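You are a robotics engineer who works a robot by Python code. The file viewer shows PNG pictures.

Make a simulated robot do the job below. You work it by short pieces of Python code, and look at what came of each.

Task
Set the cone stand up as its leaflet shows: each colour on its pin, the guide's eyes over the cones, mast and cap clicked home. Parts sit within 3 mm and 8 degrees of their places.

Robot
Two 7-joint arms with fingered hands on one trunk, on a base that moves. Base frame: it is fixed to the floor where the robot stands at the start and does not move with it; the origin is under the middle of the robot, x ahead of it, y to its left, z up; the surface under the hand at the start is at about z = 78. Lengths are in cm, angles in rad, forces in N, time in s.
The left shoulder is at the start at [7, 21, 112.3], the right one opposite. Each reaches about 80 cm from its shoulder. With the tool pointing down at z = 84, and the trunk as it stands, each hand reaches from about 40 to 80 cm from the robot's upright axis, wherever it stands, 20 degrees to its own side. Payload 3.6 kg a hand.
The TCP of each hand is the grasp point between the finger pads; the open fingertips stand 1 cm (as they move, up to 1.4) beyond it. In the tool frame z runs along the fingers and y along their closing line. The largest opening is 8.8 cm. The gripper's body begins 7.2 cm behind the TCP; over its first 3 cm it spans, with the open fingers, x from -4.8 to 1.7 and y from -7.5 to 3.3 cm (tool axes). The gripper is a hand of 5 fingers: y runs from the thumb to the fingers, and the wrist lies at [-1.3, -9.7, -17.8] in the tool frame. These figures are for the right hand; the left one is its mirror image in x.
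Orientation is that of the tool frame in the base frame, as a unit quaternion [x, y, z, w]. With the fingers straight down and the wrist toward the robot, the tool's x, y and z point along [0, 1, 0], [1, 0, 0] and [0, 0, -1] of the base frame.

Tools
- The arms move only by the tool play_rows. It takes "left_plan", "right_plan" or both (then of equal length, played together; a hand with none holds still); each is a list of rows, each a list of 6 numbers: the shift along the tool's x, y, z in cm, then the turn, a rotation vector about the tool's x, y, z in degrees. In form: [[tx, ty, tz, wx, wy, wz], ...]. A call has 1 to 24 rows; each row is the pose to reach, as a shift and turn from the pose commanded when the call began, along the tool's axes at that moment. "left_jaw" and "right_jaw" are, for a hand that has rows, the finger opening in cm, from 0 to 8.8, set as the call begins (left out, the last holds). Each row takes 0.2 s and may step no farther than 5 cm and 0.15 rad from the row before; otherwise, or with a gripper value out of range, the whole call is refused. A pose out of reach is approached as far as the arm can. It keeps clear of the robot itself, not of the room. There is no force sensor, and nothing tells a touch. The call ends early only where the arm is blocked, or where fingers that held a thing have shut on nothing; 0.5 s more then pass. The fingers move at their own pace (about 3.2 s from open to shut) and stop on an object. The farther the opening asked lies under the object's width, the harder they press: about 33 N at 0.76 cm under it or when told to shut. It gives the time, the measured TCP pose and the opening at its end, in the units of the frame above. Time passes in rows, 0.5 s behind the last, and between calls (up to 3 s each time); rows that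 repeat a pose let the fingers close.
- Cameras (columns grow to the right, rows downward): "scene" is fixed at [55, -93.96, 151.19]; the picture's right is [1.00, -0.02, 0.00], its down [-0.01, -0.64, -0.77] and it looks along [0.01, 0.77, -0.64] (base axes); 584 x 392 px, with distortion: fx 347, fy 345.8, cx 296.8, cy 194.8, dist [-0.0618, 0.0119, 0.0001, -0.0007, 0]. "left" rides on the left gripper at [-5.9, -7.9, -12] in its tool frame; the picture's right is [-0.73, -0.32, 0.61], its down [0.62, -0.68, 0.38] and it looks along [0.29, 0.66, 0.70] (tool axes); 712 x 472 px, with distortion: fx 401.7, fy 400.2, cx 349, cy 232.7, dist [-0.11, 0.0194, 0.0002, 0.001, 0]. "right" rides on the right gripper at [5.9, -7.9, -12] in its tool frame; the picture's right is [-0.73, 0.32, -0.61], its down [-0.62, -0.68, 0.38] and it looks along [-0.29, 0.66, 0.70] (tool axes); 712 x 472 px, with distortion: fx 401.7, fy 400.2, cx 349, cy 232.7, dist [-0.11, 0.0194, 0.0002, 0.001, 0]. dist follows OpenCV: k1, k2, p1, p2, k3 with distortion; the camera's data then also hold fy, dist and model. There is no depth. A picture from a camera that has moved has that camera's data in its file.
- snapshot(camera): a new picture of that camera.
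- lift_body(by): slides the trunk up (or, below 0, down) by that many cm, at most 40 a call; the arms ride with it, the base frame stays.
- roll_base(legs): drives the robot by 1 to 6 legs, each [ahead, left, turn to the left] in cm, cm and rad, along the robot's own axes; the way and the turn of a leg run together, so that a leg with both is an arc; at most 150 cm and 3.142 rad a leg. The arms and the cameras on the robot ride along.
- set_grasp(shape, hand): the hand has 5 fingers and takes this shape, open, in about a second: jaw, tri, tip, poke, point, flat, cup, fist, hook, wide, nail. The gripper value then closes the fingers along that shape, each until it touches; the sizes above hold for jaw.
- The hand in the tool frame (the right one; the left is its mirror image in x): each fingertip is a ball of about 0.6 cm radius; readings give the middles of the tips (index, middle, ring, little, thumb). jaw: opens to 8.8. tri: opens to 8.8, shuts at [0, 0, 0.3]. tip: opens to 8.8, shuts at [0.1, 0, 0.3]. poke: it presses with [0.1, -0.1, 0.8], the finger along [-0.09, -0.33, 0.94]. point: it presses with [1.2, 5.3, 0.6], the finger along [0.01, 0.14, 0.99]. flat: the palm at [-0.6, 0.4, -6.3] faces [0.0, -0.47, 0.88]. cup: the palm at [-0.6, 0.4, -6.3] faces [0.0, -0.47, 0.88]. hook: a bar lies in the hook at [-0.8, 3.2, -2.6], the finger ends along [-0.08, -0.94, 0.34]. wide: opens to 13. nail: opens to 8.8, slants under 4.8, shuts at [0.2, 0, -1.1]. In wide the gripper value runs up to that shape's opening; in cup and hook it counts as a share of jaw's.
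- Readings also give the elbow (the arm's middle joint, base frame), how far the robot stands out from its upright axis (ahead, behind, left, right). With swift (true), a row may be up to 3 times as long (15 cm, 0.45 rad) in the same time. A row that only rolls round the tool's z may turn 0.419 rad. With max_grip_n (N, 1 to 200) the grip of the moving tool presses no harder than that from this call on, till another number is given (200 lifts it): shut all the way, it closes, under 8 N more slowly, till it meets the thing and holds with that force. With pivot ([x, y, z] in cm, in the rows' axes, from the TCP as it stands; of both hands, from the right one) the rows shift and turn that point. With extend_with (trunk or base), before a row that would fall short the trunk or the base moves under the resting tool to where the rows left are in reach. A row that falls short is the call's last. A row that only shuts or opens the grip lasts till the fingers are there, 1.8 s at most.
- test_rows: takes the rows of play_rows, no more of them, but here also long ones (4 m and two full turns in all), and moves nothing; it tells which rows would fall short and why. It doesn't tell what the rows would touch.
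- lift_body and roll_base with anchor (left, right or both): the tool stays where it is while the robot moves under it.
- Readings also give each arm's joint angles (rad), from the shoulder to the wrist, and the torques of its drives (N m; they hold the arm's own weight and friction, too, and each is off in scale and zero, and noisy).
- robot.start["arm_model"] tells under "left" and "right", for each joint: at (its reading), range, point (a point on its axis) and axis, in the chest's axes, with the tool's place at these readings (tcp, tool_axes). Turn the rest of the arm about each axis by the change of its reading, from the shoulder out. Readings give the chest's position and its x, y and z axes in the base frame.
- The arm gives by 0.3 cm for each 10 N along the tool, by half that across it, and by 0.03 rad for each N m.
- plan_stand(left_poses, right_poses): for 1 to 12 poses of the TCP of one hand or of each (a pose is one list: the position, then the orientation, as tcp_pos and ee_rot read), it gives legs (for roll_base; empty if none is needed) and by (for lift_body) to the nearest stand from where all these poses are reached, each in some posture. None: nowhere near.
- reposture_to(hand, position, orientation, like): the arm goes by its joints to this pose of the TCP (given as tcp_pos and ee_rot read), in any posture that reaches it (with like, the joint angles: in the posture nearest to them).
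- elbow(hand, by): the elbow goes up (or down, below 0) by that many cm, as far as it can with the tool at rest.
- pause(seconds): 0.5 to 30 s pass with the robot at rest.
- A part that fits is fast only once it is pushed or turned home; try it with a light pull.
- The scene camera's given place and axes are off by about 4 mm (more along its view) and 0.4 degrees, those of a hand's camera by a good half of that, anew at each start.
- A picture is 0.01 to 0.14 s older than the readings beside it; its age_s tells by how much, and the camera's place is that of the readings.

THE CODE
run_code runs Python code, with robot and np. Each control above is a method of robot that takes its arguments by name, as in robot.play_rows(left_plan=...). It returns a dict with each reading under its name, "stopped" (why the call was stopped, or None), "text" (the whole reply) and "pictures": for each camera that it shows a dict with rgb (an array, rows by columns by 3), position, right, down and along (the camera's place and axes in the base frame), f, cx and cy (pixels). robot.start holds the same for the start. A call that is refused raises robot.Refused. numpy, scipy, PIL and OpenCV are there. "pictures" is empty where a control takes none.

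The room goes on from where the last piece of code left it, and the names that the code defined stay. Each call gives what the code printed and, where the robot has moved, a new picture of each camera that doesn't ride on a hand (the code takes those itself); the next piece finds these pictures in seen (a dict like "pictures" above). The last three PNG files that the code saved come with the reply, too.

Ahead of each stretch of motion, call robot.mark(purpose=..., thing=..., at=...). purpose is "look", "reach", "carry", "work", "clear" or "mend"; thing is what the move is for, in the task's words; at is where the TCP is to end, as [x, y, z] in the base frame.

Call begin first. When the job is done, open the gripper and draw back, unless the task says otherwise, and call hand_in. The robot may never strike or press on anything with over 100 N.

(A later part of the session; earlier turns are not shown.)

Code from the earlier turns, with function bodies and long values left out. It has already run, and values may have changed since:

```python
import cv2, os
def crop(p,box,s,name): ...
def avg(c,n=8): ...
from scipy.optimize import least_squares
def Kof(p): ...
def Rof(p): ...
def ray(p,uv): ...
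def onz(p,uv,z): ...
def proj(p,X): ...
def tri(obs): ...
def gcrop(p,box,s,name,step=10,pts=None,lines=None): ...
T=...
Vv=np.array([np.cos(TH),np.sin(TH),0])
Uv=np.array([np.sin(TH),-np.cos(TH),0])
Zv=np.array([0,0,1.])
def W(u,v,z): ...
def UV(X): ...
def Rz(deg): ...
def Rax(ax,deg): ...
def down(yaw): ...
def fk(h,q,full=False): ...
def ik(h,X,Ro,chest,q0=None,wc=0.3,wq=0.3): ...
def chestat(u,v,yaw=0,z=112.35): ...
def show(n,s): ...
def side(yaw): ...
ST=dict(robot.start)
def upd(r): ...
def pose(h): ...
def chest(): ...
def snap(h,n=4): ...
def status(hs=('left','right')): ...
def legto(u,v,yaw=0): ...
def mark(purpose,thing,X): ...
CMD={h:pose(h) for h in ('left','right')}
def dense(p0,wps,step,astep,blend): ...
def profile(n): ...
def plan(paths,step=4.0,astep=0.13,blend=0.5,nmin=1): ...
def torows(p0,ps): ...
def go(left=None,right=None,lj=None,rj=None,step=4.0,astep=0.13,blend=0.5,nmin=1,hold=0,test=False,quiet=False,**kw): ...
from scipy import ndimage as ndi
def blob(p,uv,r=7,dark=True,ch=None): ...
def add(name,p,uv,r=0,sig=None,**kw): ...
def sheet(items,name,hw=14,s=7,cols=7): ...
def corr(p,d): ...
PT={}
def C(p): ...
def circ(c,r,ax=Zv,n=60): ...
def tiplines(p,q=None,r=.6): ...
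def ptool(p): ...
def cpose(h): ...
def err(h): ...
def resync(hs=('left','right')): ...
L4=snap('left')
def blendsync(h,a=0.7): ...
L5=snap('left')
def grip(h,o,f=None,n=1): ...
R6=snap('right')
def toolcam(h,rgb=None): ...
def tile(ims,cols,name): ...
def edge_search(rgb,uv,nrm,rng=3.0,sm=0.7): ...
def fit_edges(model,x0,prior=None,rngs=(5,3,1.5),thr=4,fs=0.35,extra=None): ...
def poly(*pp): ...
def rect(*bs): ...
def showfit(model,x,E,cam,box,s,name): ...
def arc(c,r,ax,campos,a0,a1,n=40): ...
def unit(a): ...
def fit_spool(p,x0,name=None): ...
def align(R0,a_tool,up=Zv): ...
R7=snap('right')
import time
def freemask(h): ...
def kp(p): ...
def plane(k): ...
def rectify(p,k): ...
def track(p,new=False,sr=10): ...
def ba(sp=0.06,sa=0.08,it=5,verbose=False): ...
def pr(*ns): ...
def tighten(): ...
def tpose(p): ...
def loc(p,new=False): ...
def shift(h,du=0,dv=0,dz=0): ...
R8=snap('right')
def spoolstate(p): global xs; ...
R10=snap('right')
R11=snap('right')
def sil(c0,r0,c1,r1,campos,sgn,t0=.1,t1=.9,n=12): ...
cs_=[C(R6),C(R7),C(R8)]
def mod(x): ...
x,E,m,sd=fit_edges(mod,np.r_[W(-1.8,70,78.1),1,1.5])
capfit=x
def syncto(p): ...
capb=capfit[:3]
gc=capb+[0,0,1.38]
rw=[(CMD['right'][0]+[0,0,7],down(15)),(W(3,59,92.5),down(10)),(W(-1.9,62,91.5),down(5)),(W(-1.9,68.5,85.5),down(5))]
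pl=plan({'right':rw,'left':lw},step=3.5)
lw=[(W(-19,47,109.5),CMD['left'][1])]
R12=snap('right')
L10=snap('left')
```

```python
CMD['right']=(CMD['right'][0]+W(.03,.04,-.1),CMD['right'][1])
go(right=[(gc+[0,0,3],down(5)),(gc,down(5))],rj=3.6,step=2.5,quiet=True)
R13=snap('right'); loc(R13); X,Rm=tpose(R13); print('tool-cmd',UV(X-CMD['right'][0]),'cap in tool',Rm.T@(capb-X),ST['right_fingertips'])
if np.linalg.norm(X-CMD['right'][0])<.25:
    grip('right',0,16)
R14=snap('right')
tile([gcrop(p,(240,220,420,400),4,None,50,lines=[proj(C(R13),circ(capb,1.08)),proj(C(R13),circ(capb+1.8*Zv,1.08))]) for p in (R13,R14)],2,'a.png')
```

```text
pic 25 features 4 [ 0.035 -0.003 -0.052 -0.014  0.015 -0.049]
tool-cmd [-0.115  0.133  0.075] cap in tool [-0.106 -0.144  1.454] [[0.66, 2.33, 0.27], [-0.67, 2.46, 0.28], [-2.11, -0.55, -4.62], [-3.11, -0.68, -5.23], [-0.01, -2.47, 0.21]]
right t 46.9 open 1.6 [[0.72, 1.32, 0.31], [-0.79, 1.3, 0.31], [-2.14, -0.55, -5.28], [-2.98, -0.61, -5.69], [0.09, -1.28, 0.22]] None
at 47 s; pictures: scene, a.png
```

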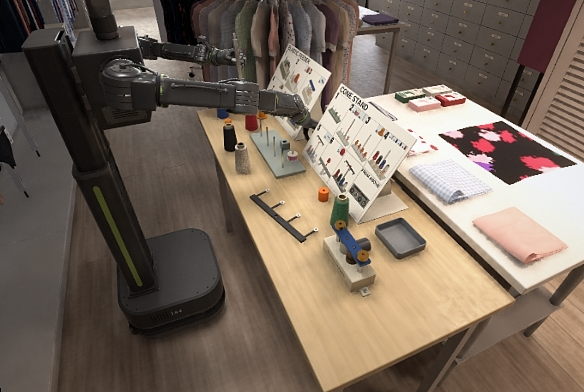

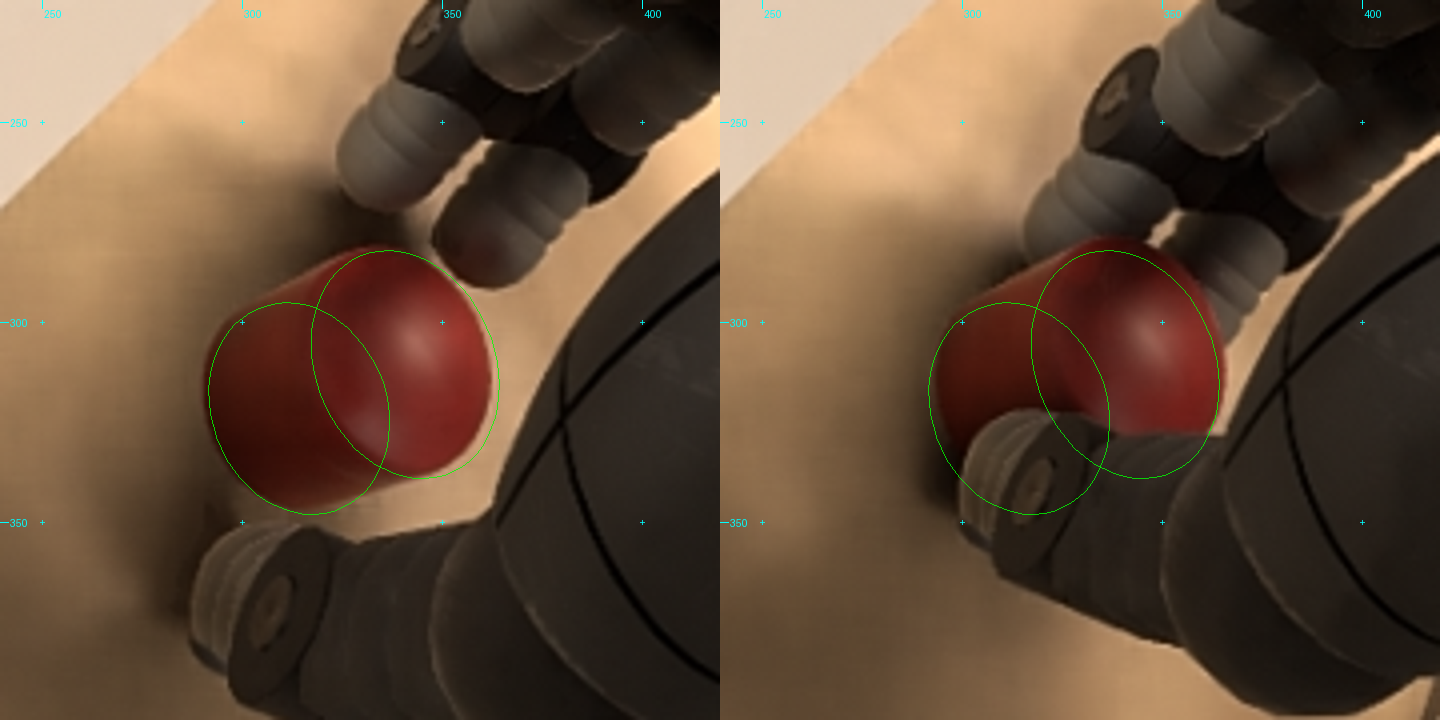

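```python
def camat(h,X,Rm):
    t=toolcam(h); c=dict(t); c['position']=X+Rm@t['position']; c['right'],c['down'],c['along']=(Rm@Rof(t)).T; return c
DT={h:ndi.distance_transform_edt(np.pad(freemask(h),1)>0)[1:-1,1:-1] for h in ('left','right')}
def vis(h,c,Xs):
    Xs=np.atleast_2d(Xs); Xc=(Xs-c['position'])@Rof(c); uv=proj(c,Xs); o=[]
    for (u,v),xc in zip(uv,Xc): o.append(DT[h][int(v),int(u)] if xc[2]>0 and np.hypot(*xc[:2])<1.4*xc[2] and 0<=u<712 and 0<=v<472 else -1)
    return np.array(o)
tg=np.array([W(-.2,57.5,80),W(-.2,57.5,96),W(-12.2,52,80),W(-12.2,52,99),W(11.8,52,81),W(11.8,52,95),W(-.2,57.5,106)])
rng=np.random.default_rng(0); cand=[]
for i in range(14000):
    X=W(rng.uniform(23,32),rng.uniform(38,58),rng.uniform(93,102))
    Rm=Rz(rng.uniform(-10,60))@Rax(Vv,rng.uniform(30,100))@Rax(Uv,rng.uniform(-20,40))@down(0)
    c=camat('right',X,Rm); v=vis('right',c,tg)
    if v[:6].min()<12: continue
    face=Rm[:,2]@unit(W(-12,49,106)-X)
    if face<.55: continue
    cand.append((np.linalg.norm(c['position']-W(-.2,57.5,85))-(4 if v[6]>8 else 0),X,Rm,c,face))
cand.sort(key=lambda t:t[0]); print(len(cand))
q0=np.array(ST['right_joint angles'])
for sc,X,Rm,c,face in cand[:10]:
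    q=q0
    for Y,Q in plan({'right':[(X,Rm)]})['right'][1::2]+[(X,Rm)]: s=ik('right',Y,Q,chest(),q); q=s['q']
    print(round(sc,1),'tcp',np.round(UV(X),1),'cam',np.round(UV(c['position']),1),'face %.2f'%face,np.round(proj(c,tg)).astype(int).tolist()); show('   ',s)
```

```text
416
34.8 tcp [23.1 57.3 93.1] cam [ 33.3  54.7 104.3] face 0.61 [[249, 273], [150, 140], [171, 261], [54, 127], [253, 379], [124, 251], [61, 16]]
    q [ 0.61  0.82 -0.29  1.32 -1.3   1.41 -3.  ] err 5.56 12.3 marg 0.00 elb [ 35.  23. 101.] wr [ 37.  52. 105.]
35.6 tcp [23.8 55.3 93. ] cam [ 34.6  48.9 101.9] face 0.62 [[231, 314], [171, 161], [147, 299], [74, 142], [230, 406], [148, 229], [127, 37]]
    q [ 0.36  0.68  0.12  1.57 -1.46  1.41 -3.  ] err 7.07 16.0 marg 0.00 elb [33. 20. 95.] wr [ 37.  47. 106.]
35.7 tcp [23.4 53.7 93.1] cam [ 34.3  47.4 102. ] face 0.60 [[249, 305], [199, 152], [165, 288], [101, 129], [250, 393], [183, 215], [163, 27]]
    q [ 0.32  0.69  0.13  1.64 -1.45  1.41 -3.  ] err 7.25 16.4 marg 0.00 elb [33. 19. 95.] wr [ 37.  46. 106.]
36.0 tcp [23.6 53.  95.5] cam [ 32.2  43.5 104. ] face 0.63 [[190, 352], [139, 197], [86, 343], [14, 172], [218, 443], [155, 267], [103, 69]]
    q [ 0.21  0.63  0.3   1.76 -1.57  1.32 -3.  ] err 4.37 10.4 marg 0.00 elb [32. 17. 94.] wr [ 37.  42. 106.]
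36.1 tcp [23.1 56.7 95. ] cam [ 35.   51.6 103.3] face 0.66 [[256, 334], [206, 185], [182, 309], [121, 158], [239, 432], [166, 262], [168, 66]]
    q [ 0.45  0.71  0.03  1.54 -1.37  1.41 -3.  ] err 8.51 19.2 marg 0.00 elb [33. 21. 97.] wr [ 36.  49. 107.]
36.3 tcp [23.7 54.6 94.5] cam [ 35.   47.1 101.6] face 0.70 [[236, 358], [190, 203], [150, 341], [95, 182], [235, 447], [172, 261], [160, 86]]
    q [ 0.31  0.6   0.25  1.65 -1.46  1.41 -3.  ] err 7.75 17.6 marg 0.00 elb [31. 19. 94.] wr [ 37.  45. 106.]
36.4 tcp [23.4 55.7 96.5] cam [ 32.5  50.2 107.6] face 0.60 [[225, 302], [156, 166], [138, 285], [45, 139], [239, 405], [152, 272], [96, 40]]
    q [ 0.5   0.8  -0.06  1.5  -1.42  1.41 -3.  ] err 4.17 9.4 marg 0.00 elb [35. 22. 99.] wr [ 37.  49. 109.]
36.7 tcp [23.3 53.3 96.5] cam [ 33.2  44.2 104. ] face 0.55 [[205, 333], [207, 177], [120, 292], [111, 123], [196, 426], [193, 243], [212, 56]]
    q [ 0.3   0.69  0.22  1.87 -1.57  1.39 -3.  ] err 8.69 19.9 marg 0.00 elb [33. 18. 95.] wr [ 34.  43. 112.]
36.7 tcp [24.9 53.4 94. ] cam [ 34.   45.7 103.8] face 0.61 [[203, 308], [138, 160], [109, 301], [22, 143], [224, 394], [142, 232], [87, 34]]
    q [ 0.28  0.68  0.22  1.62 -1.53  1.41 -3.  ] err 4.58 10.4 marg 0.00 elb [33. 18. 95.] wr [ 39.  45. 106.]
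36.9 tcp [23.7 54.  96.1] cam [ 34.   46.  104.2] face 0.67 [[225, 351], [182, 201], [136, 332], [79, 173], [233, 444], [176, 272], [152, 82]]
    q [ 0.31  0.64  0.24  1.68 -1.49  1.41 -3.  ] err 6.34 14.4 marg 0.00 elb [32. 19. 95.] wr [ 37.  45. 108.]
at 47 s; pictures: none, as the robot has not moved
```

```python
cp,cR=chest(); cand=[]; t=time.time()
lo=np.array([0.2,.3,-2.3,.8,-2.6,-.2,-2.75]); hi=np.array([2.2,1.5,-.2,2.3,-.4,1.2,-1.])
def score(q):
    x,r,pts=fk('right',q,True); X=cR@x+cp; u=UV(X)
    if not(22.5<u[0]<40 and 32<u[1]<60 and 92<u[2]<106): return None
    Rm=cR@r; c=camat('right',X,Rm); v=vis('right',c,tg)
    if v[:6].min()<10 or UV(c['position'])[0]<24 or (cR@pts[3]+cp)[2]<97 or (cR@pts[5]+cp)[2]<97: return None
    face=Rm[:,2]@unit(W(-12,49,106)-X)
    return (np.linalg.norm(c['position']-W(-.2,57.5,85))-(3 if v[6]>8 else 0)-8*min(face,.6),X,Rm,c,face,q)
while time.time()-t<25:
    if len(cand)>5 and rng.random()<.6: q=np.clip(cand[rng.integers(min(len(cand),30))][5]+rng.normal(0,.06,7),lo,hi)
    else: q=rng.uniform(lo,hi)
    s=score(q)
    if s: cand.append(s); cand.sort(key=lambda t:t[0]); cand=cand[:300]
for sc,X,Rm,c,face,q in cand[:3]+cand[50:300:50]:
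    print(round(sc,1),'tcp',np.round(UV(X),1),'cam',np.round(UV(c['position']),1),'face %.2f'%face,np.round(proj(c,tg)).astype(int).tolist(),np.round(q,2))
```

```text
44.2 tcp [32.  46.2 94.7] cam [ 43.6  47.5 104.6] face 0.96 [[206, 251], [70, 310], [196, 317], [57, 393], [269, 254], [133, 322], [-52, 363]] [ 1.14  1.49 -1.54  1.39 -0.46  1.15 -2.34]
at 47 s; pictures: none, as the robot has not moved
```

```python
PAD=300; SD={}
for h in ('left','right'):
    m=np.pad(freemask(h),PAD)>0; SD[h]=ndi.gaussian_filter(ndi.distance_transform_edt(m)-ndi.distance_transform_edt(~m),2)
def vis(h,c,Xs):
    uv=proj(c,Xs)+PAD; return ndi.map_coordinates(SD[h],[uv[:,1],uv[:,0]],order=1,mode='nearest')
pos=lambda x:np.maximum(x,0)
def cost(q,vmax):
    x,r,pts=fk('right',q,True); X=cR@x+cp; u=UV(X); Rm=cR@r; c=camat('right',X,Rm); cu=UV(c['position']); v=vis('right',c,tg)
    face=Rm[:,2]@unit(W(-12,49,106)-X)
    return np.r_[pos(15-v[:6])*.5,pos(10-v[6])*.02,pos(23-u[0])*5,pos(93-u[2])*5,pos(u[1]-58)*5,pos(25-cu[0])*5,pos(cu[1]-vmax)*2,pos(98-(cR@pts[3]+cp)[2])*3,pos(98-(cR@pts[5]+cp)[2])*3,pos(.55-face)*10,np.linalg.norm(c['position']-W(-.2,57.5,85))*.15]
sols=[]
for vmax in (38,44):
  for i in range(5):
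    s=least_squares(cost,np.clip(np.array([1.3,.9,-1.5,1.8,-1.5,.8,-2.3])+rng.normal(0,.25,7),lo+.01,hi-.01),bounds=(lo,hi),args=(vmax,),max_nfev=150)
    x,r,pts=fk('right',s.x,True); X=cR@x+cp; Rm=cR@r; c=camat('right',X,Rm); sols.append((X,Rm,s.x))
    print(round(s.cost,1),'tcp',np.round(UV(X),1),'cam',np.round(UV(c['position']),1),'face %.2f'%(Rm[:,2]@unit(W(-12,49,106)-X)),np.round(proj(c,tg)).astype(int).tolist(),np.round(s.x,2),np.round(UV(cR@pts[3]+cp)))
```

```text
235.5 tcp [ 22.6  54.2 110.2] cam [ 28.7  47.2 122.5] face 0.86 [[238, 394], [163, 324], [142, 409], [27, 331], [305, 471], [245, 423], [92, 253]] [ 1.32  1.39 -1.16  1.68 -0.96  0.9  -2.7 ] [ 43.  17. 116.]
120481.7 tcp [ 23.   52.3 156.9] cam [ 25.5  38.3 150.9] face 0.30 [[1478, -3854], [9523, -26209], [1465, -2177], [9290, -14499], [509, -952], [707, -1857], [144093, -350036]] [ 1.8   1.12 -0.82  1.56 -1.55  0.28 -2.53] [ 40.  23. 122.]
27.3 tcp [ 23.1  44.7 107.3] cam [ 24.9  38.6 121.3] face 0.44 [[210, 211], [191, 108], [109, 188], [48, 53], [254, 295], [249, 219], [173, 1]] [ 0.47  1.5  -0.2   1.99 -1.25  1.2  -2.75] [ 44.  13. 116.]
27.3 tcp [ 23.1  44.7 107.3] cam [ 24.9  38.6 121.3] face 0.44 [[209, 212], [190, 108], [109, 189], [47, 54], [254, 295], [249, 220], [173, 1]] [ 0.47  1.5  -0.2   1.99 -1.25  1.2  -2.75] [ 44.  13. 116.]
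32.0 tcp [ 23.   45.7 112.7] cam [ 24.9  38.9 126.4] face 0.58 [[202, 250], [187, 164], [108, 228], [56, 113], [243, 331], [239, 271], [173, 78]] [ 2.2   1.5  -1.84  1.93 -1.15  1.2  -2.75] [ 43.  13. 119.]
114.8 tcp [ 22.7  53.1 113.6] cam [ 26.9  45.6 126.4] face 0.87 [[223, 410], [151, 354], [127, 440], [7, 382], [303, 470], [253, 435], [80, 296]] [ 1.53  1.46 -1.26  1.83 -1.2   0.91 -2.32] [ 43.  15. 117.]
199.4 tcp [ 23.6  51.5 134.3] cam [ 34.2  44.6 143.2] face 0.84 [[486, 438], [426, 418], [425, 477], [346, 461], [565, 470], [518, 457], [377, 401]] [ 1.72  1.35 -1.05  1.54 -0.83  1.1  -2.  ] [ 42.  18. 119.]
160.0 tcp [ 24.2  51.8 138. ] cam [ 34.8  45.3 147. ] face 0.83 [[488, 437], [434, 418], [429, 472], [355, 457], [563, 470], [521, 458], [389, 403]] [ 2.01  1.26 -1.29  1.38 -0.77  1.2  -2.03] [ 41.  19. 123.]
29973.5 tcp [ 2.6 47.2 76.1] cam [ 4.5 53.2 90.1] face -0.21 [[259, -42], [647, 469], [-74, 124], [2065, 259], [728, 268], [-40, 17], [514, 284]] [ 1.19  0.68 -1.78  1.41 -1.29  0.93 -2.05] [ 30.  32. 107.]
23.6 tcp [ 23.   47.1 104.5] cam [ 25.7  41.1 118.4] face 0.46 [[203, 228], [167, 117], [98, 212], [14, 73], [253, 314], [231, 232], [131, 0]] [ 0.44  1.36 -0.2   1.91 -1.32  1.2  -2.75] [ 43.  14. 112.]
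at 47 s; pictures: none, as the robot has not moved
```

```python
VIEW=sols[2][:2]; print(UV(VIEW[1].T))
rw=[(gc+W(0,-.5,6),down(5)),(W(-1.9,62,92),down(5)),(W(10,53,100),down(8)),VIEW]
go(right=rw,test=True)
def mastedges(c,Xs,Rm,w,wt,mask,t0=-24.7,t1=-.3,top=True,foot=False,n=50):
    """Xs: shoulder centre; Rm columns: two side normals, up"""
    cl=Rm.T@(c['position']-Xs); sx,sy=np.sign(cl[:2]); o=[]
    Wd=lambda P:Xs+np.array(P)@Rm.T
    for a,b in [(sx,sy),(sx,-sy),(-sx,sy)]:
        o.append((c,Wd([(a*w/2,b*w/2,t) for t in np.linspace(t0,t1,n)]),mask))
        if top: o.append((c,Wd([(a*wt/2,b*wt/2,t) for t in np.linspace(.4,1.85,6)]),mask))
    for ww,z in ([(wt,2.0)] if top else [])+([(w,-25.)] if foot else []):
        o.append((c,Wd([(sx*ww/2,t*ww/2,z) for t in np.linspace(-.75,.75,6)]),mask)); o.append((c,Wd([(t*ww/2,sy*ww/2,z) for t in np.linspace(-.75,.75,6)]),mask))
    return o
def RV(v): return cv2.Rodrigues(np.array(v,float))[0]
LM=poly([(400,100),(712,100),(712,300),(400,300)],[(215,385),(275,398),(310,410),(260,472),(155,472),(195,420)])
R0=Rz(-.7)@np.array([Vv,Zv,Uv]).T; c5=C(L5); c4=C(L4)
def mod(x): return mastedges(c5,x[:3],Rz(x[3])@R0,x[4],x[5],LM)+mastedges(c4,x[:3],Rz(x[3])@R0,x[4],x[5],rect((425,0,712,472),(0,420,712,472)))
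x,E,m,sd=fit_edges(mod,np.r_[(PT['m1b']+PT['m1f'])/2-.64*Zv,0,1.28,.75],rngs=(3,2,1.5),thr=3); print(UV(x[:3]),x[3:],m,sd); MW,MWT=x[4:]
showfit(mod,x,E,c5,(380,120,610,310),6,'a.png')
X,Rm=tpose(L5); mastT=(Rm.T@(x[:3]-X),Rm.T@Rz(x[3])@R0); print(mastT)
```

```text
[[-0.873 -0.154  0.462]
 [-0.228  0.968 -0.108]
 [-0.431 -0.2   -0.88 ]]
15 rows: every row is in reach
right fingertips at the last pose, as now bent (base frame): [[50.7, -3.6, 107.2], [51.4, -4.7, 106.5], [52.4, -8.6, 110.9], [53.0, -9.4, 110.9], [48.9, -5.5, 107.2]]
[75.548 39.838 78.711] [-0.023  1.332  0.74 ] 0.23708184815850186 [0.009 0.004 0.015 0.014 0.004 0.007]
(array([-7.584, -0.132,  0.343]), array([[-0.002, -0.002, -1.   ],
       [ 1.   , -0.001, -0.002],
       [-0.001, -1.   ,  0.002]]))
at 47 s; pictures: scene, a.png
```

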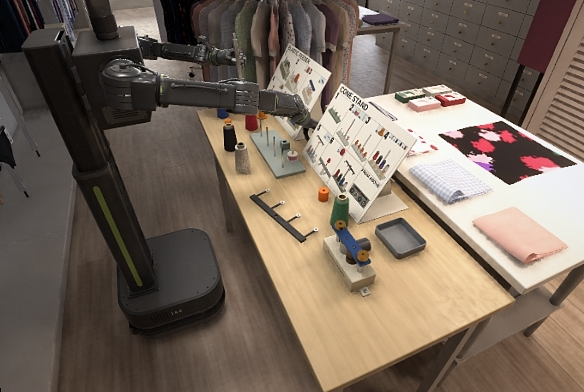

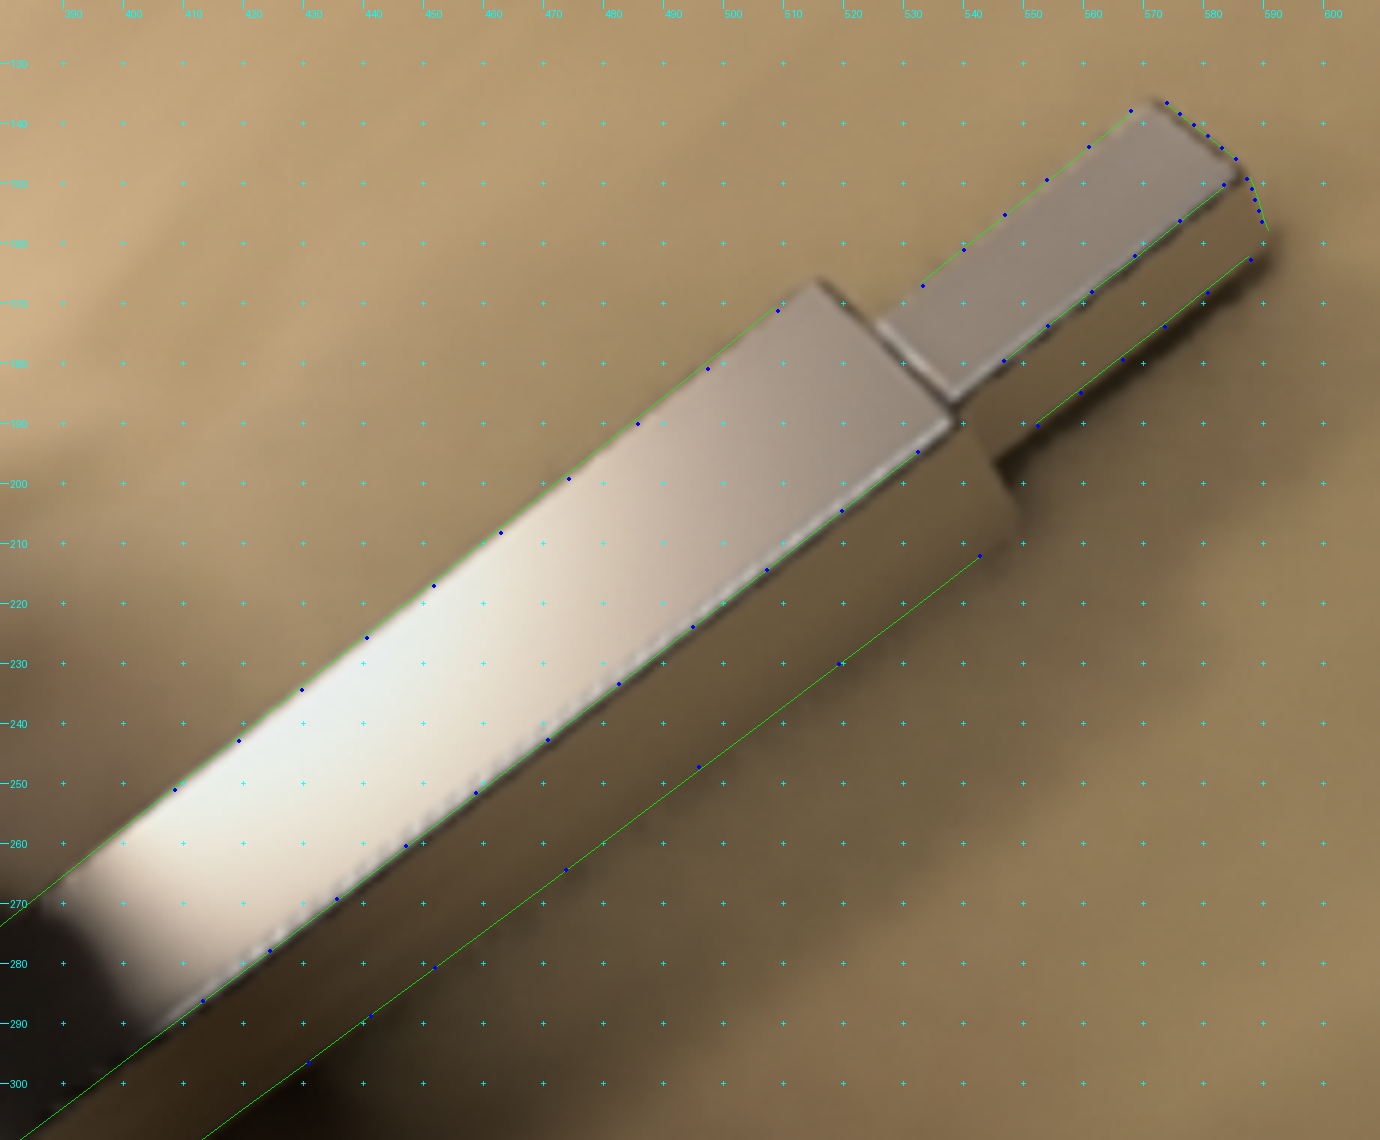

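```python
mark('carry','cap',VIEW[0])
go(right=rw,step=4)
print(ST['right_fingertips'],ST['left_fingertips'])
R15=snap('right'); L11=snap('left'); loc(R15,True); loc(L11,True)
gcrop(R15,(0,0,712,472),2,'a.png',50); gcrop(L11,(0,0,712,472),2,'b.png',50)
```

```text
t 51.2 stopped None chest [ -7.912   1.782 116.99 ]
right uvz [ 23.073  44.728 107.21 ] open 1.5 q [ 2.03  1.56 -1.82  1.99 -1.19  1.12 -2.79] elb [ 43.  12. 118.]
  right meas-cmd [-0.024  0.032 -0.093] deg [0.147 0.227 0.011]
[[0.65, 1.21, 0.34], [-0.78, 1.34, 0.37], [-2.06, -0.33, -5.49], [-3.12, -0.39, -5.89], [0.05, -1.27, 0.21]] [[-0.31, 0.95, 0.35], [0.87, 0.82, 0.35], [2.39, 0.76, 0.02], [3.56, 0.39, -0.92], [-0.05, -1.17, 0.22]]
pic 27 features 52 [ 0.071  0.043 -0.048 -0.015 -0.027 -0.033]
pic 28 features 5 [ 0.023 -0.043  0.029  0.09   0.013  0.01 ]
at 51 s; pictures: scene, a.png, b.png
```

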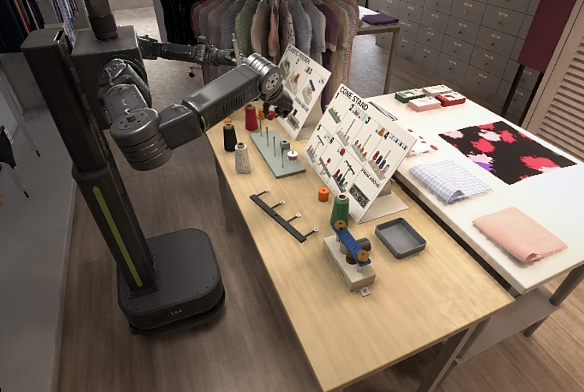

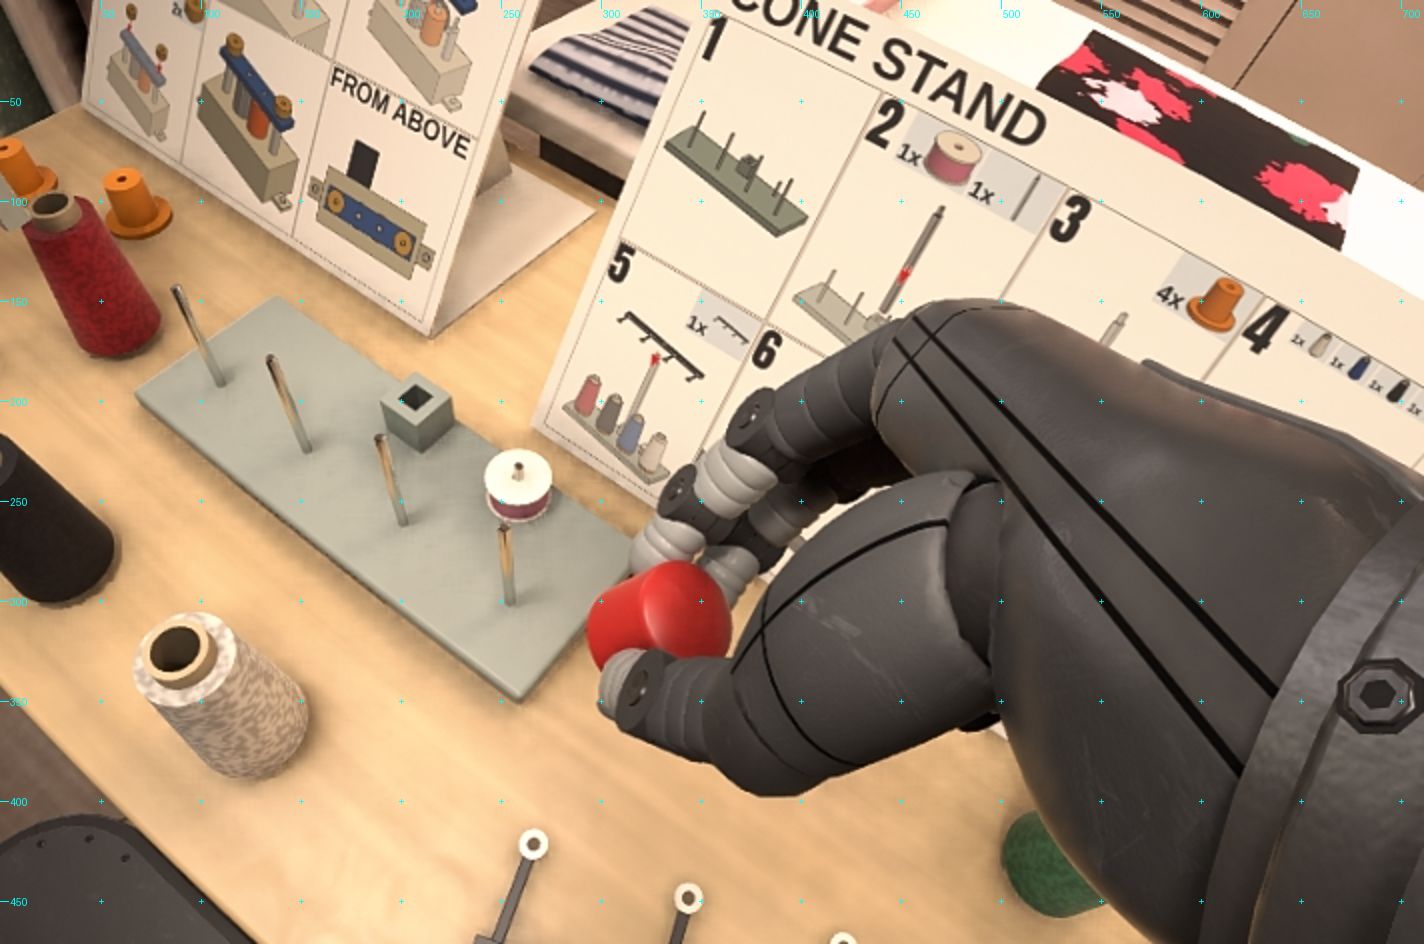

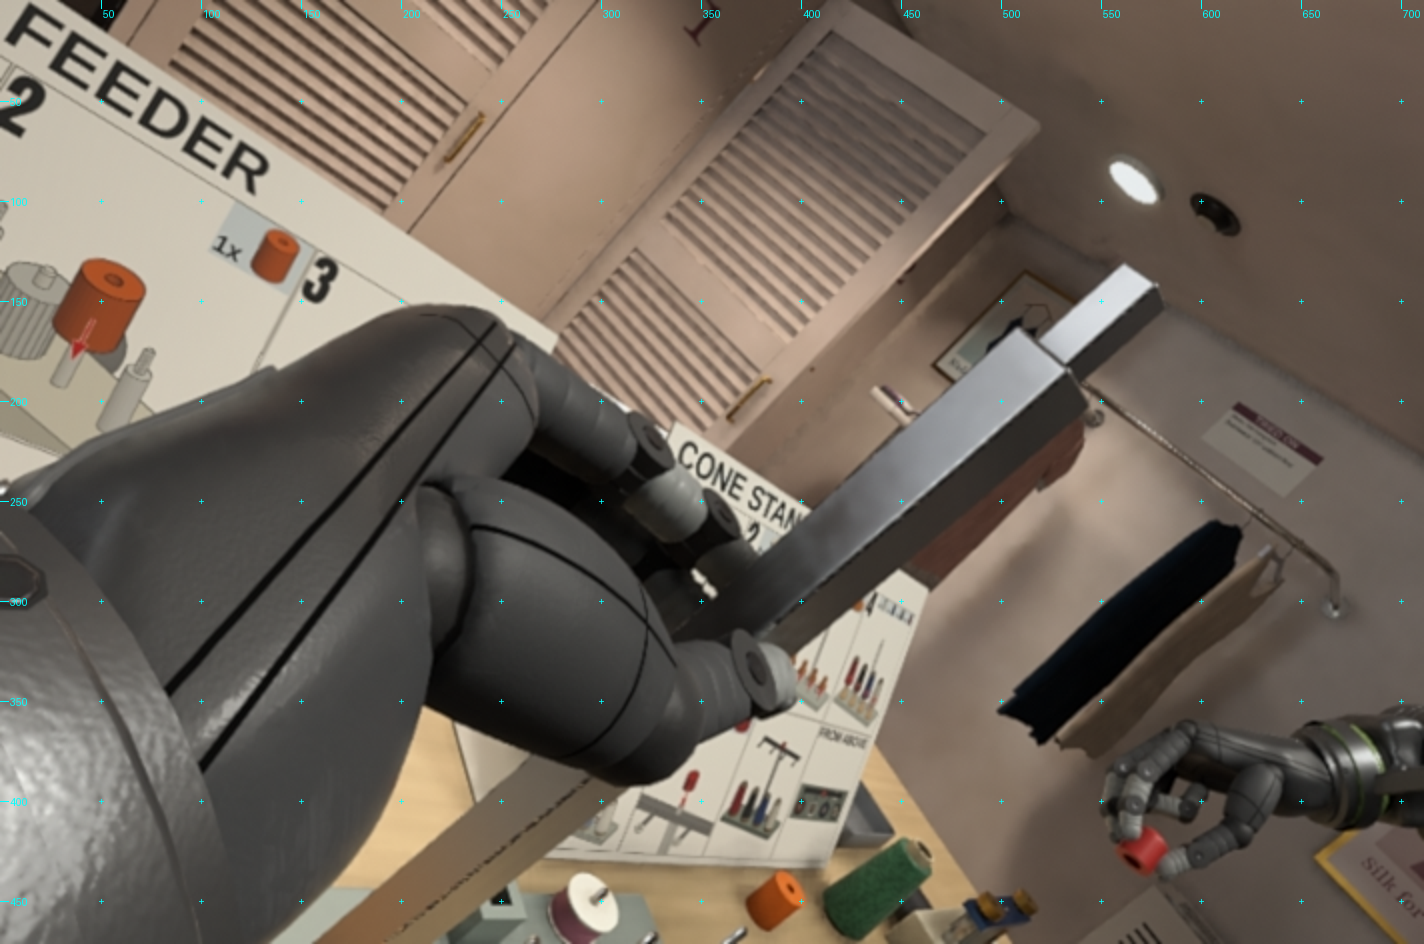

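```python
L11b=avg('left',16)
gcrop(L11b,(545,400,600,450),16,'a.png')
gcrop(R15,(70,130,290,320),6.5,'b.png',pts=proj(C(R15),[PT[n] for n in ('s_bl','s_br','s_fr','s_fl','pin2top','pin3top','pin4top','pin2bot','pin3bot','pin4bot','sptop')]))
LM=poly([(405,100),(712,100),(712,320),(405,320)],[(215,385),(272,385),(300,398),(260,472),(155,472),(195,420)])
def mast_init(p,corners):
    c=toolcam('left',p['rgb']); Xs,Rm=mastT
    Pm=np.array([(.37,.37,2),(-.37,.37,2),(.67,.67,0),(-.67,.67,0),(-.67,-.67,0)])
    def f(x):
        Rn=RV(x[3:6])@Rm; return np.r_[(proj(c,x[:3]+np.r_[Pm,[(-.67,.67,x[6])]]@Rn.T)-corners).ravel(),(x[:3]+Rn@[0,0,-7.5]-[0,-.1,.3])*3]
    x=least_squares(f,np.r_[Xs,0,0,0,-20]).x; return x[:3],RV(x[3:6])@Rm
mastT=mast_init(L11,np.array([(562,131.5),(578.5,143),(510,163),(534,185),(544,204),(197,470)]))
def mast_hand(p,rngs=(4,2.5,1.5),name=None):
    global mastT
    c=toolcam('left',p['rgb']); Xs,Rm=mastT
    mod=lambda x:mastedges(c,x[:3],RV(x[3:])@Rm,MW,MWT,LM,n=80)
    x,E,m,sd=fit_edges(mod,np.r_[Xs,0,0,0],prior=[.3]*3+[.1]*3,rngs=rngs,thr=3); mastT=(x[:3],RV(x[3:])@Rm)
    print('in hand: shoulder',x[:3],'foot',x[:3]-25*mastT[1][:,2],'res',m,sd); print(mastT[1])
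    if name: showfit(mod,x,E,c,(140,110,600,472),3,name)
mast_hand(L11,name='c.png')
```

```text
in hand: shoulder [-7.492  0.172  0.418] foot [17.458 -1.397  0.421] res 0.13186609042140895 [0.015 0.028 0.044 0.003 0.004 0.002]
[[ 0.063  0.002 -0.998]
 [ 0.998  0.027  0.063]
 [ 0.027 -1.    -0.   ]]
at 51 s; pictures: a.png, b.png, c.png
```

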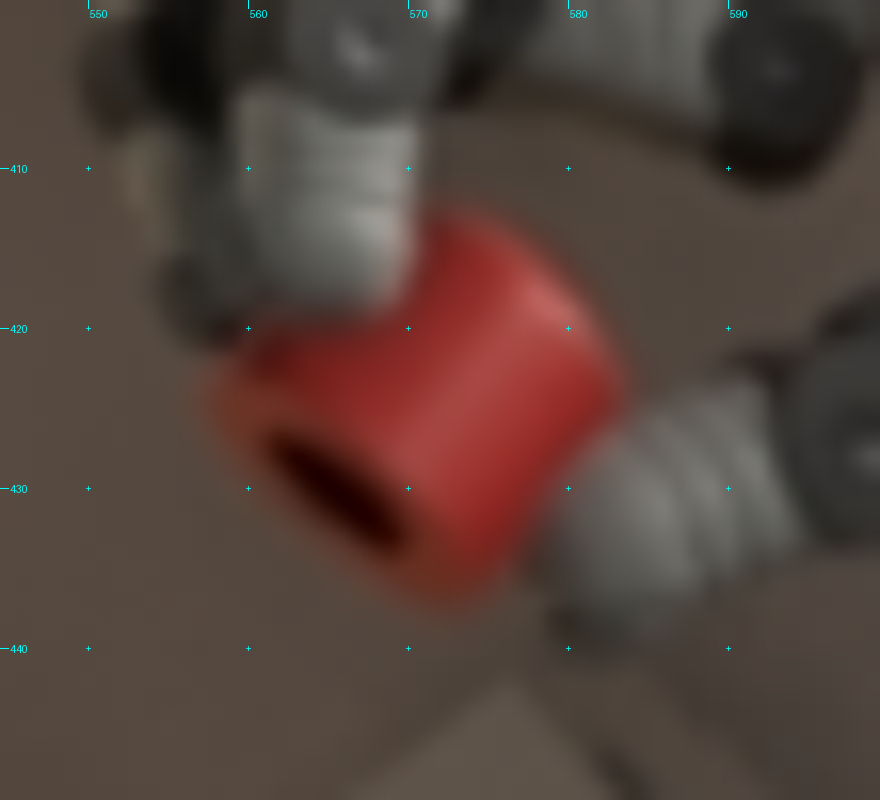

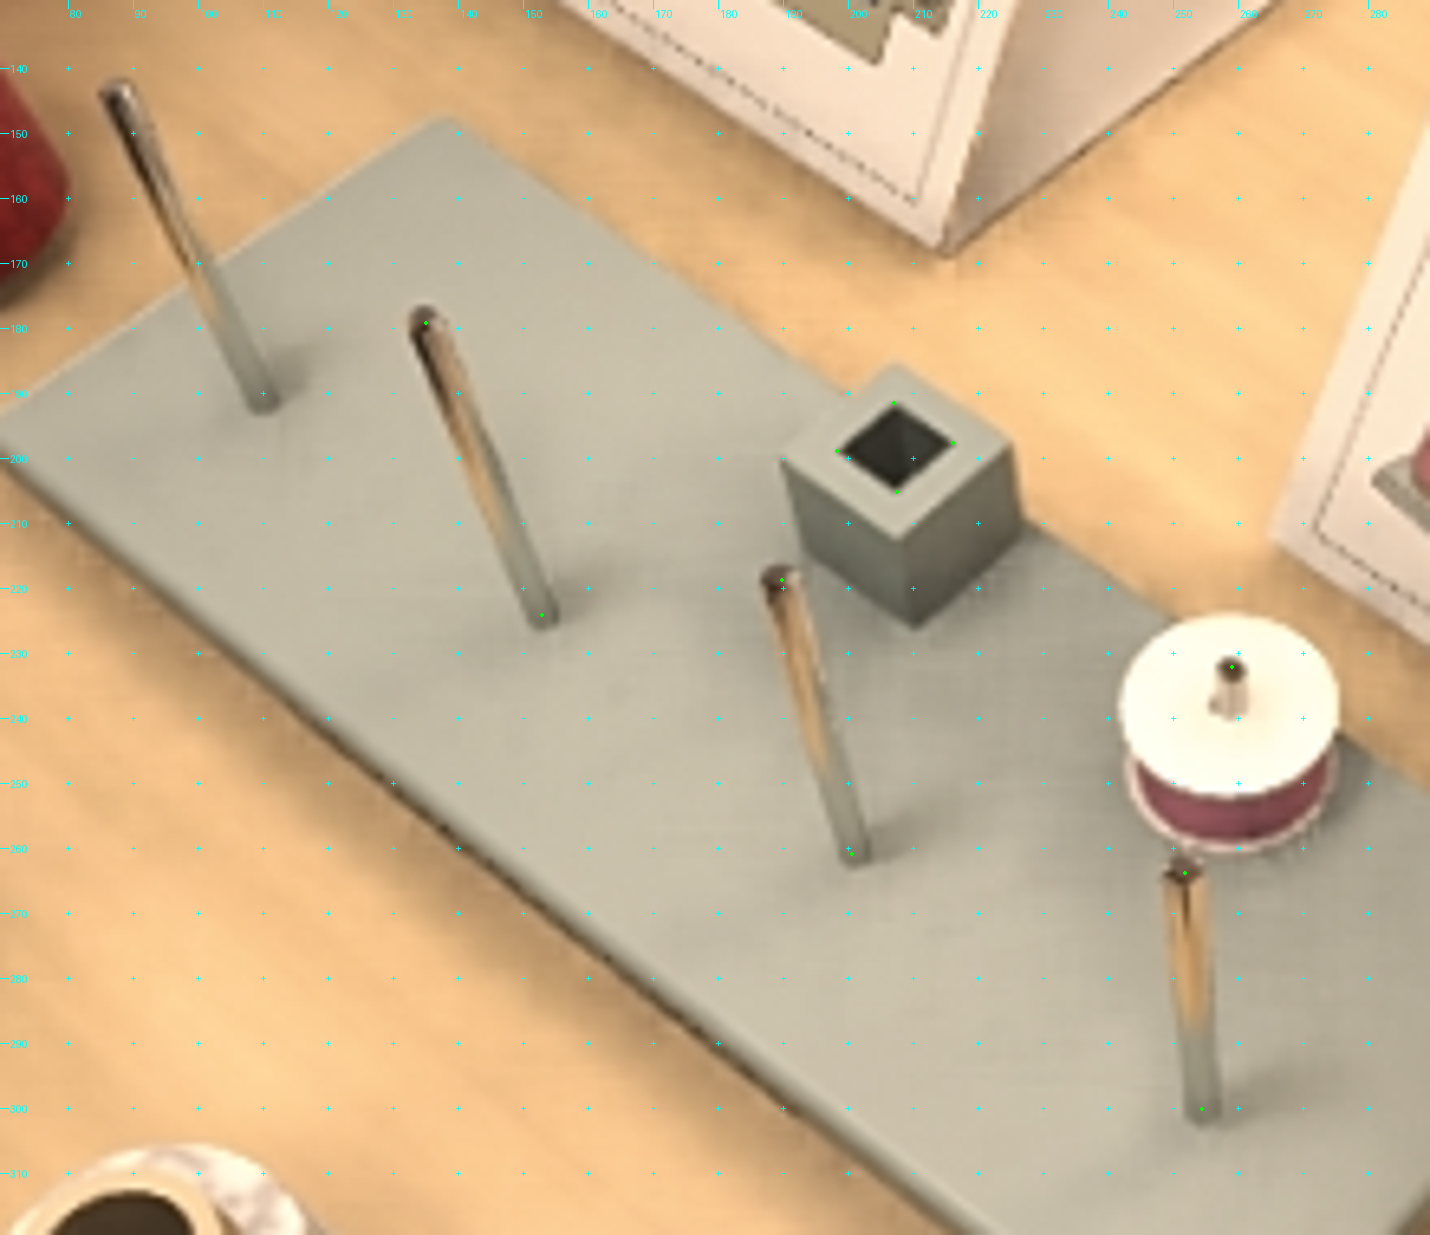

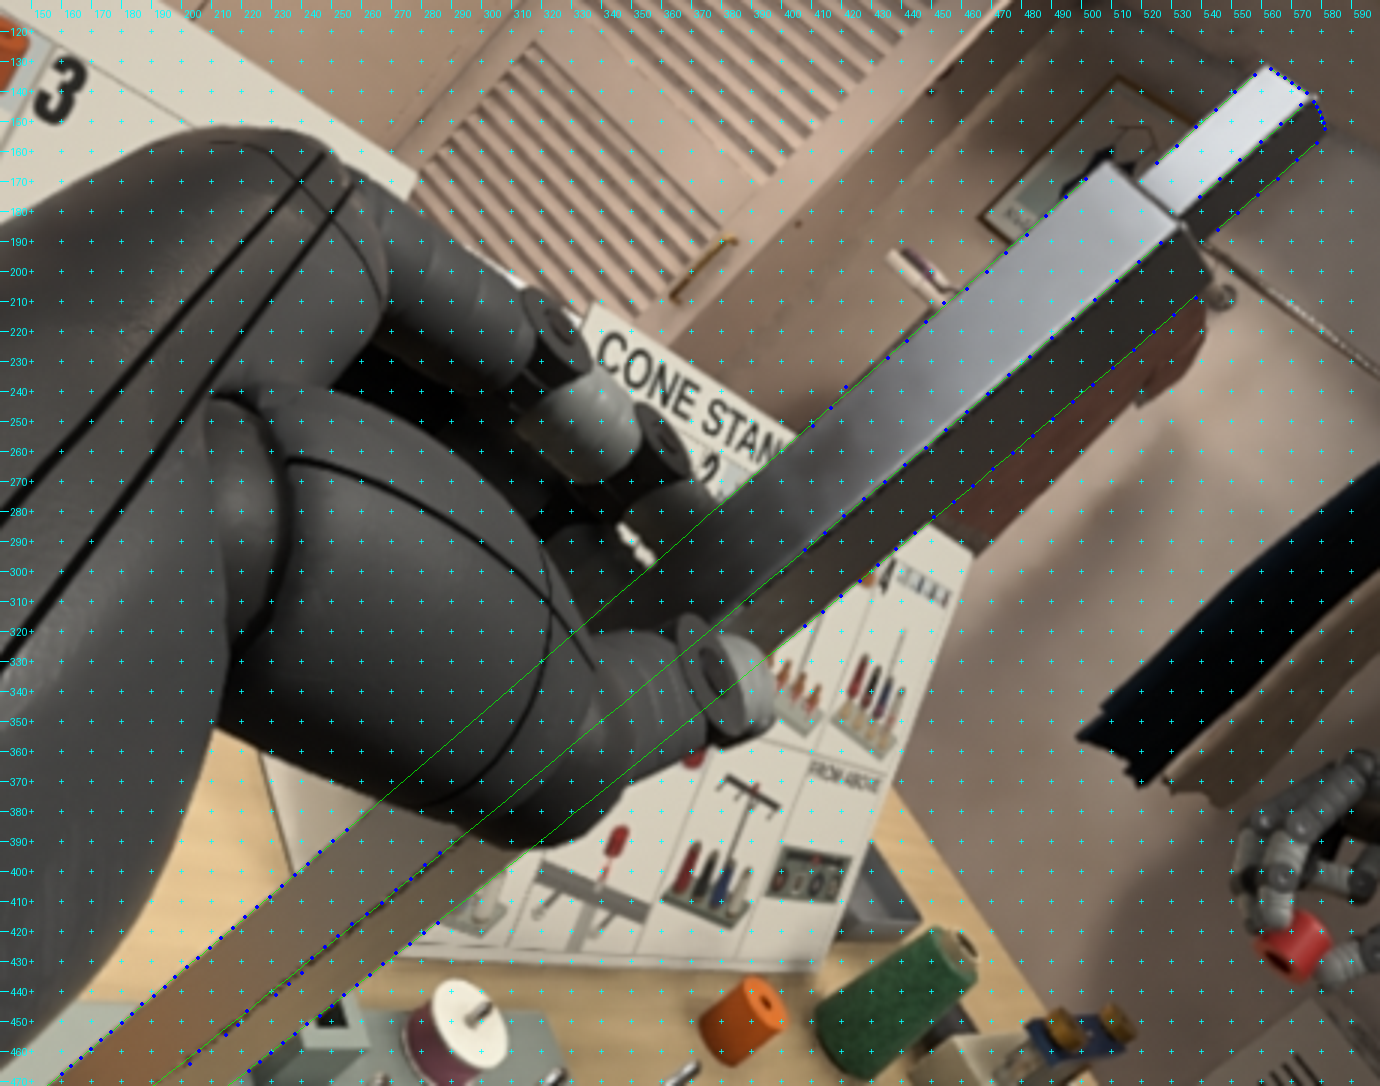

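```python
for n,uv,sg in [('pin1top',(87.6,143.8),.5),('pin1bot',(110.1,191.6),.6),('pin2top',(135.2,178.7),.5),('pin2bot',(153,224.2),.6),('pin3top',(189.7,218.5),.5),('pin3bot',(201,260.8),.6),('pin4top',(251.7,263.6),.5),('pin4bot',(254.5,300.4),.6),('sptop',(258.9,232.2),.4)]: add(n,R15,uv,sig=sg)
for n in ('pin1top','pin1bot'):
    for p,uv in T[n]: add(n,p,uv,sig=.8)
add('sock',R15,(207.2,198.2),10); add('e1',R15,(266.5,421.8),6); add('e2',R15,(344,449),6); add('white0',R15,(87.2,324),17); add('red0',R15,(25.7,101.8),sig=.6)
ba(); pr('pin1top','pin2top','pin3top','pin4top','pin1bot','pin2bot','pin3bot','pin4bot','sock','s_bl','s_br','s_fr','s_fl','white0','red0')
SOCK=np.mean([PT[n] for n in ('s_bl','s_br','s_fr','s_fl')],0)
M0=np.array([Vv,-Uv,Zv]).T; CORNER=np.array([-.68,-.68,-25])
def mastpose(corner_at,tilt,yaw=0):
    Mw=align(Rz(yaw)@M0,Zv,unit(W(tilt,-tilt,1))); Rt=Mw@mastT[1].T
    return corner_at-Rt@(mastT[0]+mastT[1]@CORNER),Rt
print('tool-cmd',UV(tpose(L11)[0]-CMD['left'][0])); syncto(L11)
lw=[mastpose(SOCK+W(-2,-.3,8),.14),mastpose(SOCK+W(.3,-.3,4),.16),mastpose(SOCK+W(.3,-.3,.8),.16)]
go(left=lw+[mastpose(SOCK+W(.7,-.7,0),0),mastpose(SOCK+W(.7,-.7,-3.5),0)],test=True)
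mark('carry','mast',mastpose(SOCK+W(.7,-.7,-3),0)[0])
go(left=lw,step=3)
R16=snap('right'); L12=snap('left',8); loc(R16); loc(L12,True)
mast_hand(L12,rngs=(6,3,1.5))
gcrop(R16,(60,0,360,280),4,'a.png',50); gcrop(L12,(0,0,712,472),2,'b.png',50)
```

```text
pin1top [-12.184  51.852  87.899] [(27, 0.2), (-1, 0.7), (0, 0.2)]
pin2top [-4.234 51.92  87.891] [(2, 0.2), (-1, 0.2), (0, 0.2), (27, 0.2)]
pin3top [ 3.788 51.945 87.94 ] [(2, 0.9), (-1, 0.2), (0, 0.8), (17, 0.0), (27, 0.1)]
pin4top [11.766 51.969 87.849] [(2, 0.5), (-1, 0.3), (1, 0.1), (27, 0.1)]
pin1bot [-12.217  51.876  79.592] [(27, 0.2), (-1, 0.1), (0, 0.3)]
pin2bot [-4.243 51.911 79.631] [(2, 0.0), (-1, 0.2), (0, 0.0), (27, 0.0)]
pin3bot [ 3.771 51.867 79.666] [(2, 0.3), (-1, 0.2), (0, 0.6), (17, 0.2), (27, 0.3)]
pin4bot [11.781 51.945 79.644] [(2, 0.2), (-1, 0.1), (1, 0.0), (27, 0.1)]
sock [-0.243 57.494 82.58 ] [(-1, 0.1), (0, 0.1), (2, 0.0), (17, 0.2), (27, 0.1)]
s_bl [-0.993 58.223 82.595] [(17, 0.0), (0, 0.2), (2, 0.1)]
s_br [ 0.497 58.225 82.619] [(17, 0.0), (0, 0.0), (2, 0.1)]
s_fr [ 0.524 56.757 82.611] [(17, 0.0), (0, 0.1), (2, 0.3)]
s_fl [-0.985 56.769 82.549] [(17, 0.0), (0, 0.0), (2, 0.2)]
white0 [ 5.693 38.937 88.96 ] [(-1, 0.2), (2, 0.0), (27, 0.0)]
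red0 [-22.445  50.917  88.833] [(-1, 0.6), (0, 0.1), (27, 0.6)]
tool-cmd [ 0.172 -0.166 -0.154]
12 rows: every row is in reach
left fingertips at the last pose, as now bent (base frame): [[54.3, 22.2, 97.1], [54.3, 22.2, 95.8], [54.3, 22.5, 94.3], [53.7, 23.3, 93.1], [52.4, 21.5, 96.6]]
t 54.8 stopped None chest [ -7.992   1.878 116.58 ]
left uvz [  1.51  55.29 100.88] open 0.59 q [ 0.78  0.48 -1.1   1.78  0.01 -0.23  2.18] elb [-41.  30.  97.]
  left meas-cmd [-0.202 -0.113  0.083] deg [-0.024 -0.174  0.182]
pic 29 features 46 [ 0.042  0.014  0.    -0.039 -0.022 -0.032]
pic 30 features 29 [-0.001 -0.014 -0.061 -0.016  0.082 -0.045]
in hand: shoulder [-7.512  0.147  0.36 ] foot [17.445 -1.31   0.412] res 0.21996524938061673 [0.018 0.033 0.053 0.003 0.004 0.003]
[[ 0.058  0.004 -0.998]
 [ 0.998  0.037  0.058]
 [ 0.037 -0.999 -0.002]]
at 55 s; pictures: scene, a.png, b.png
```

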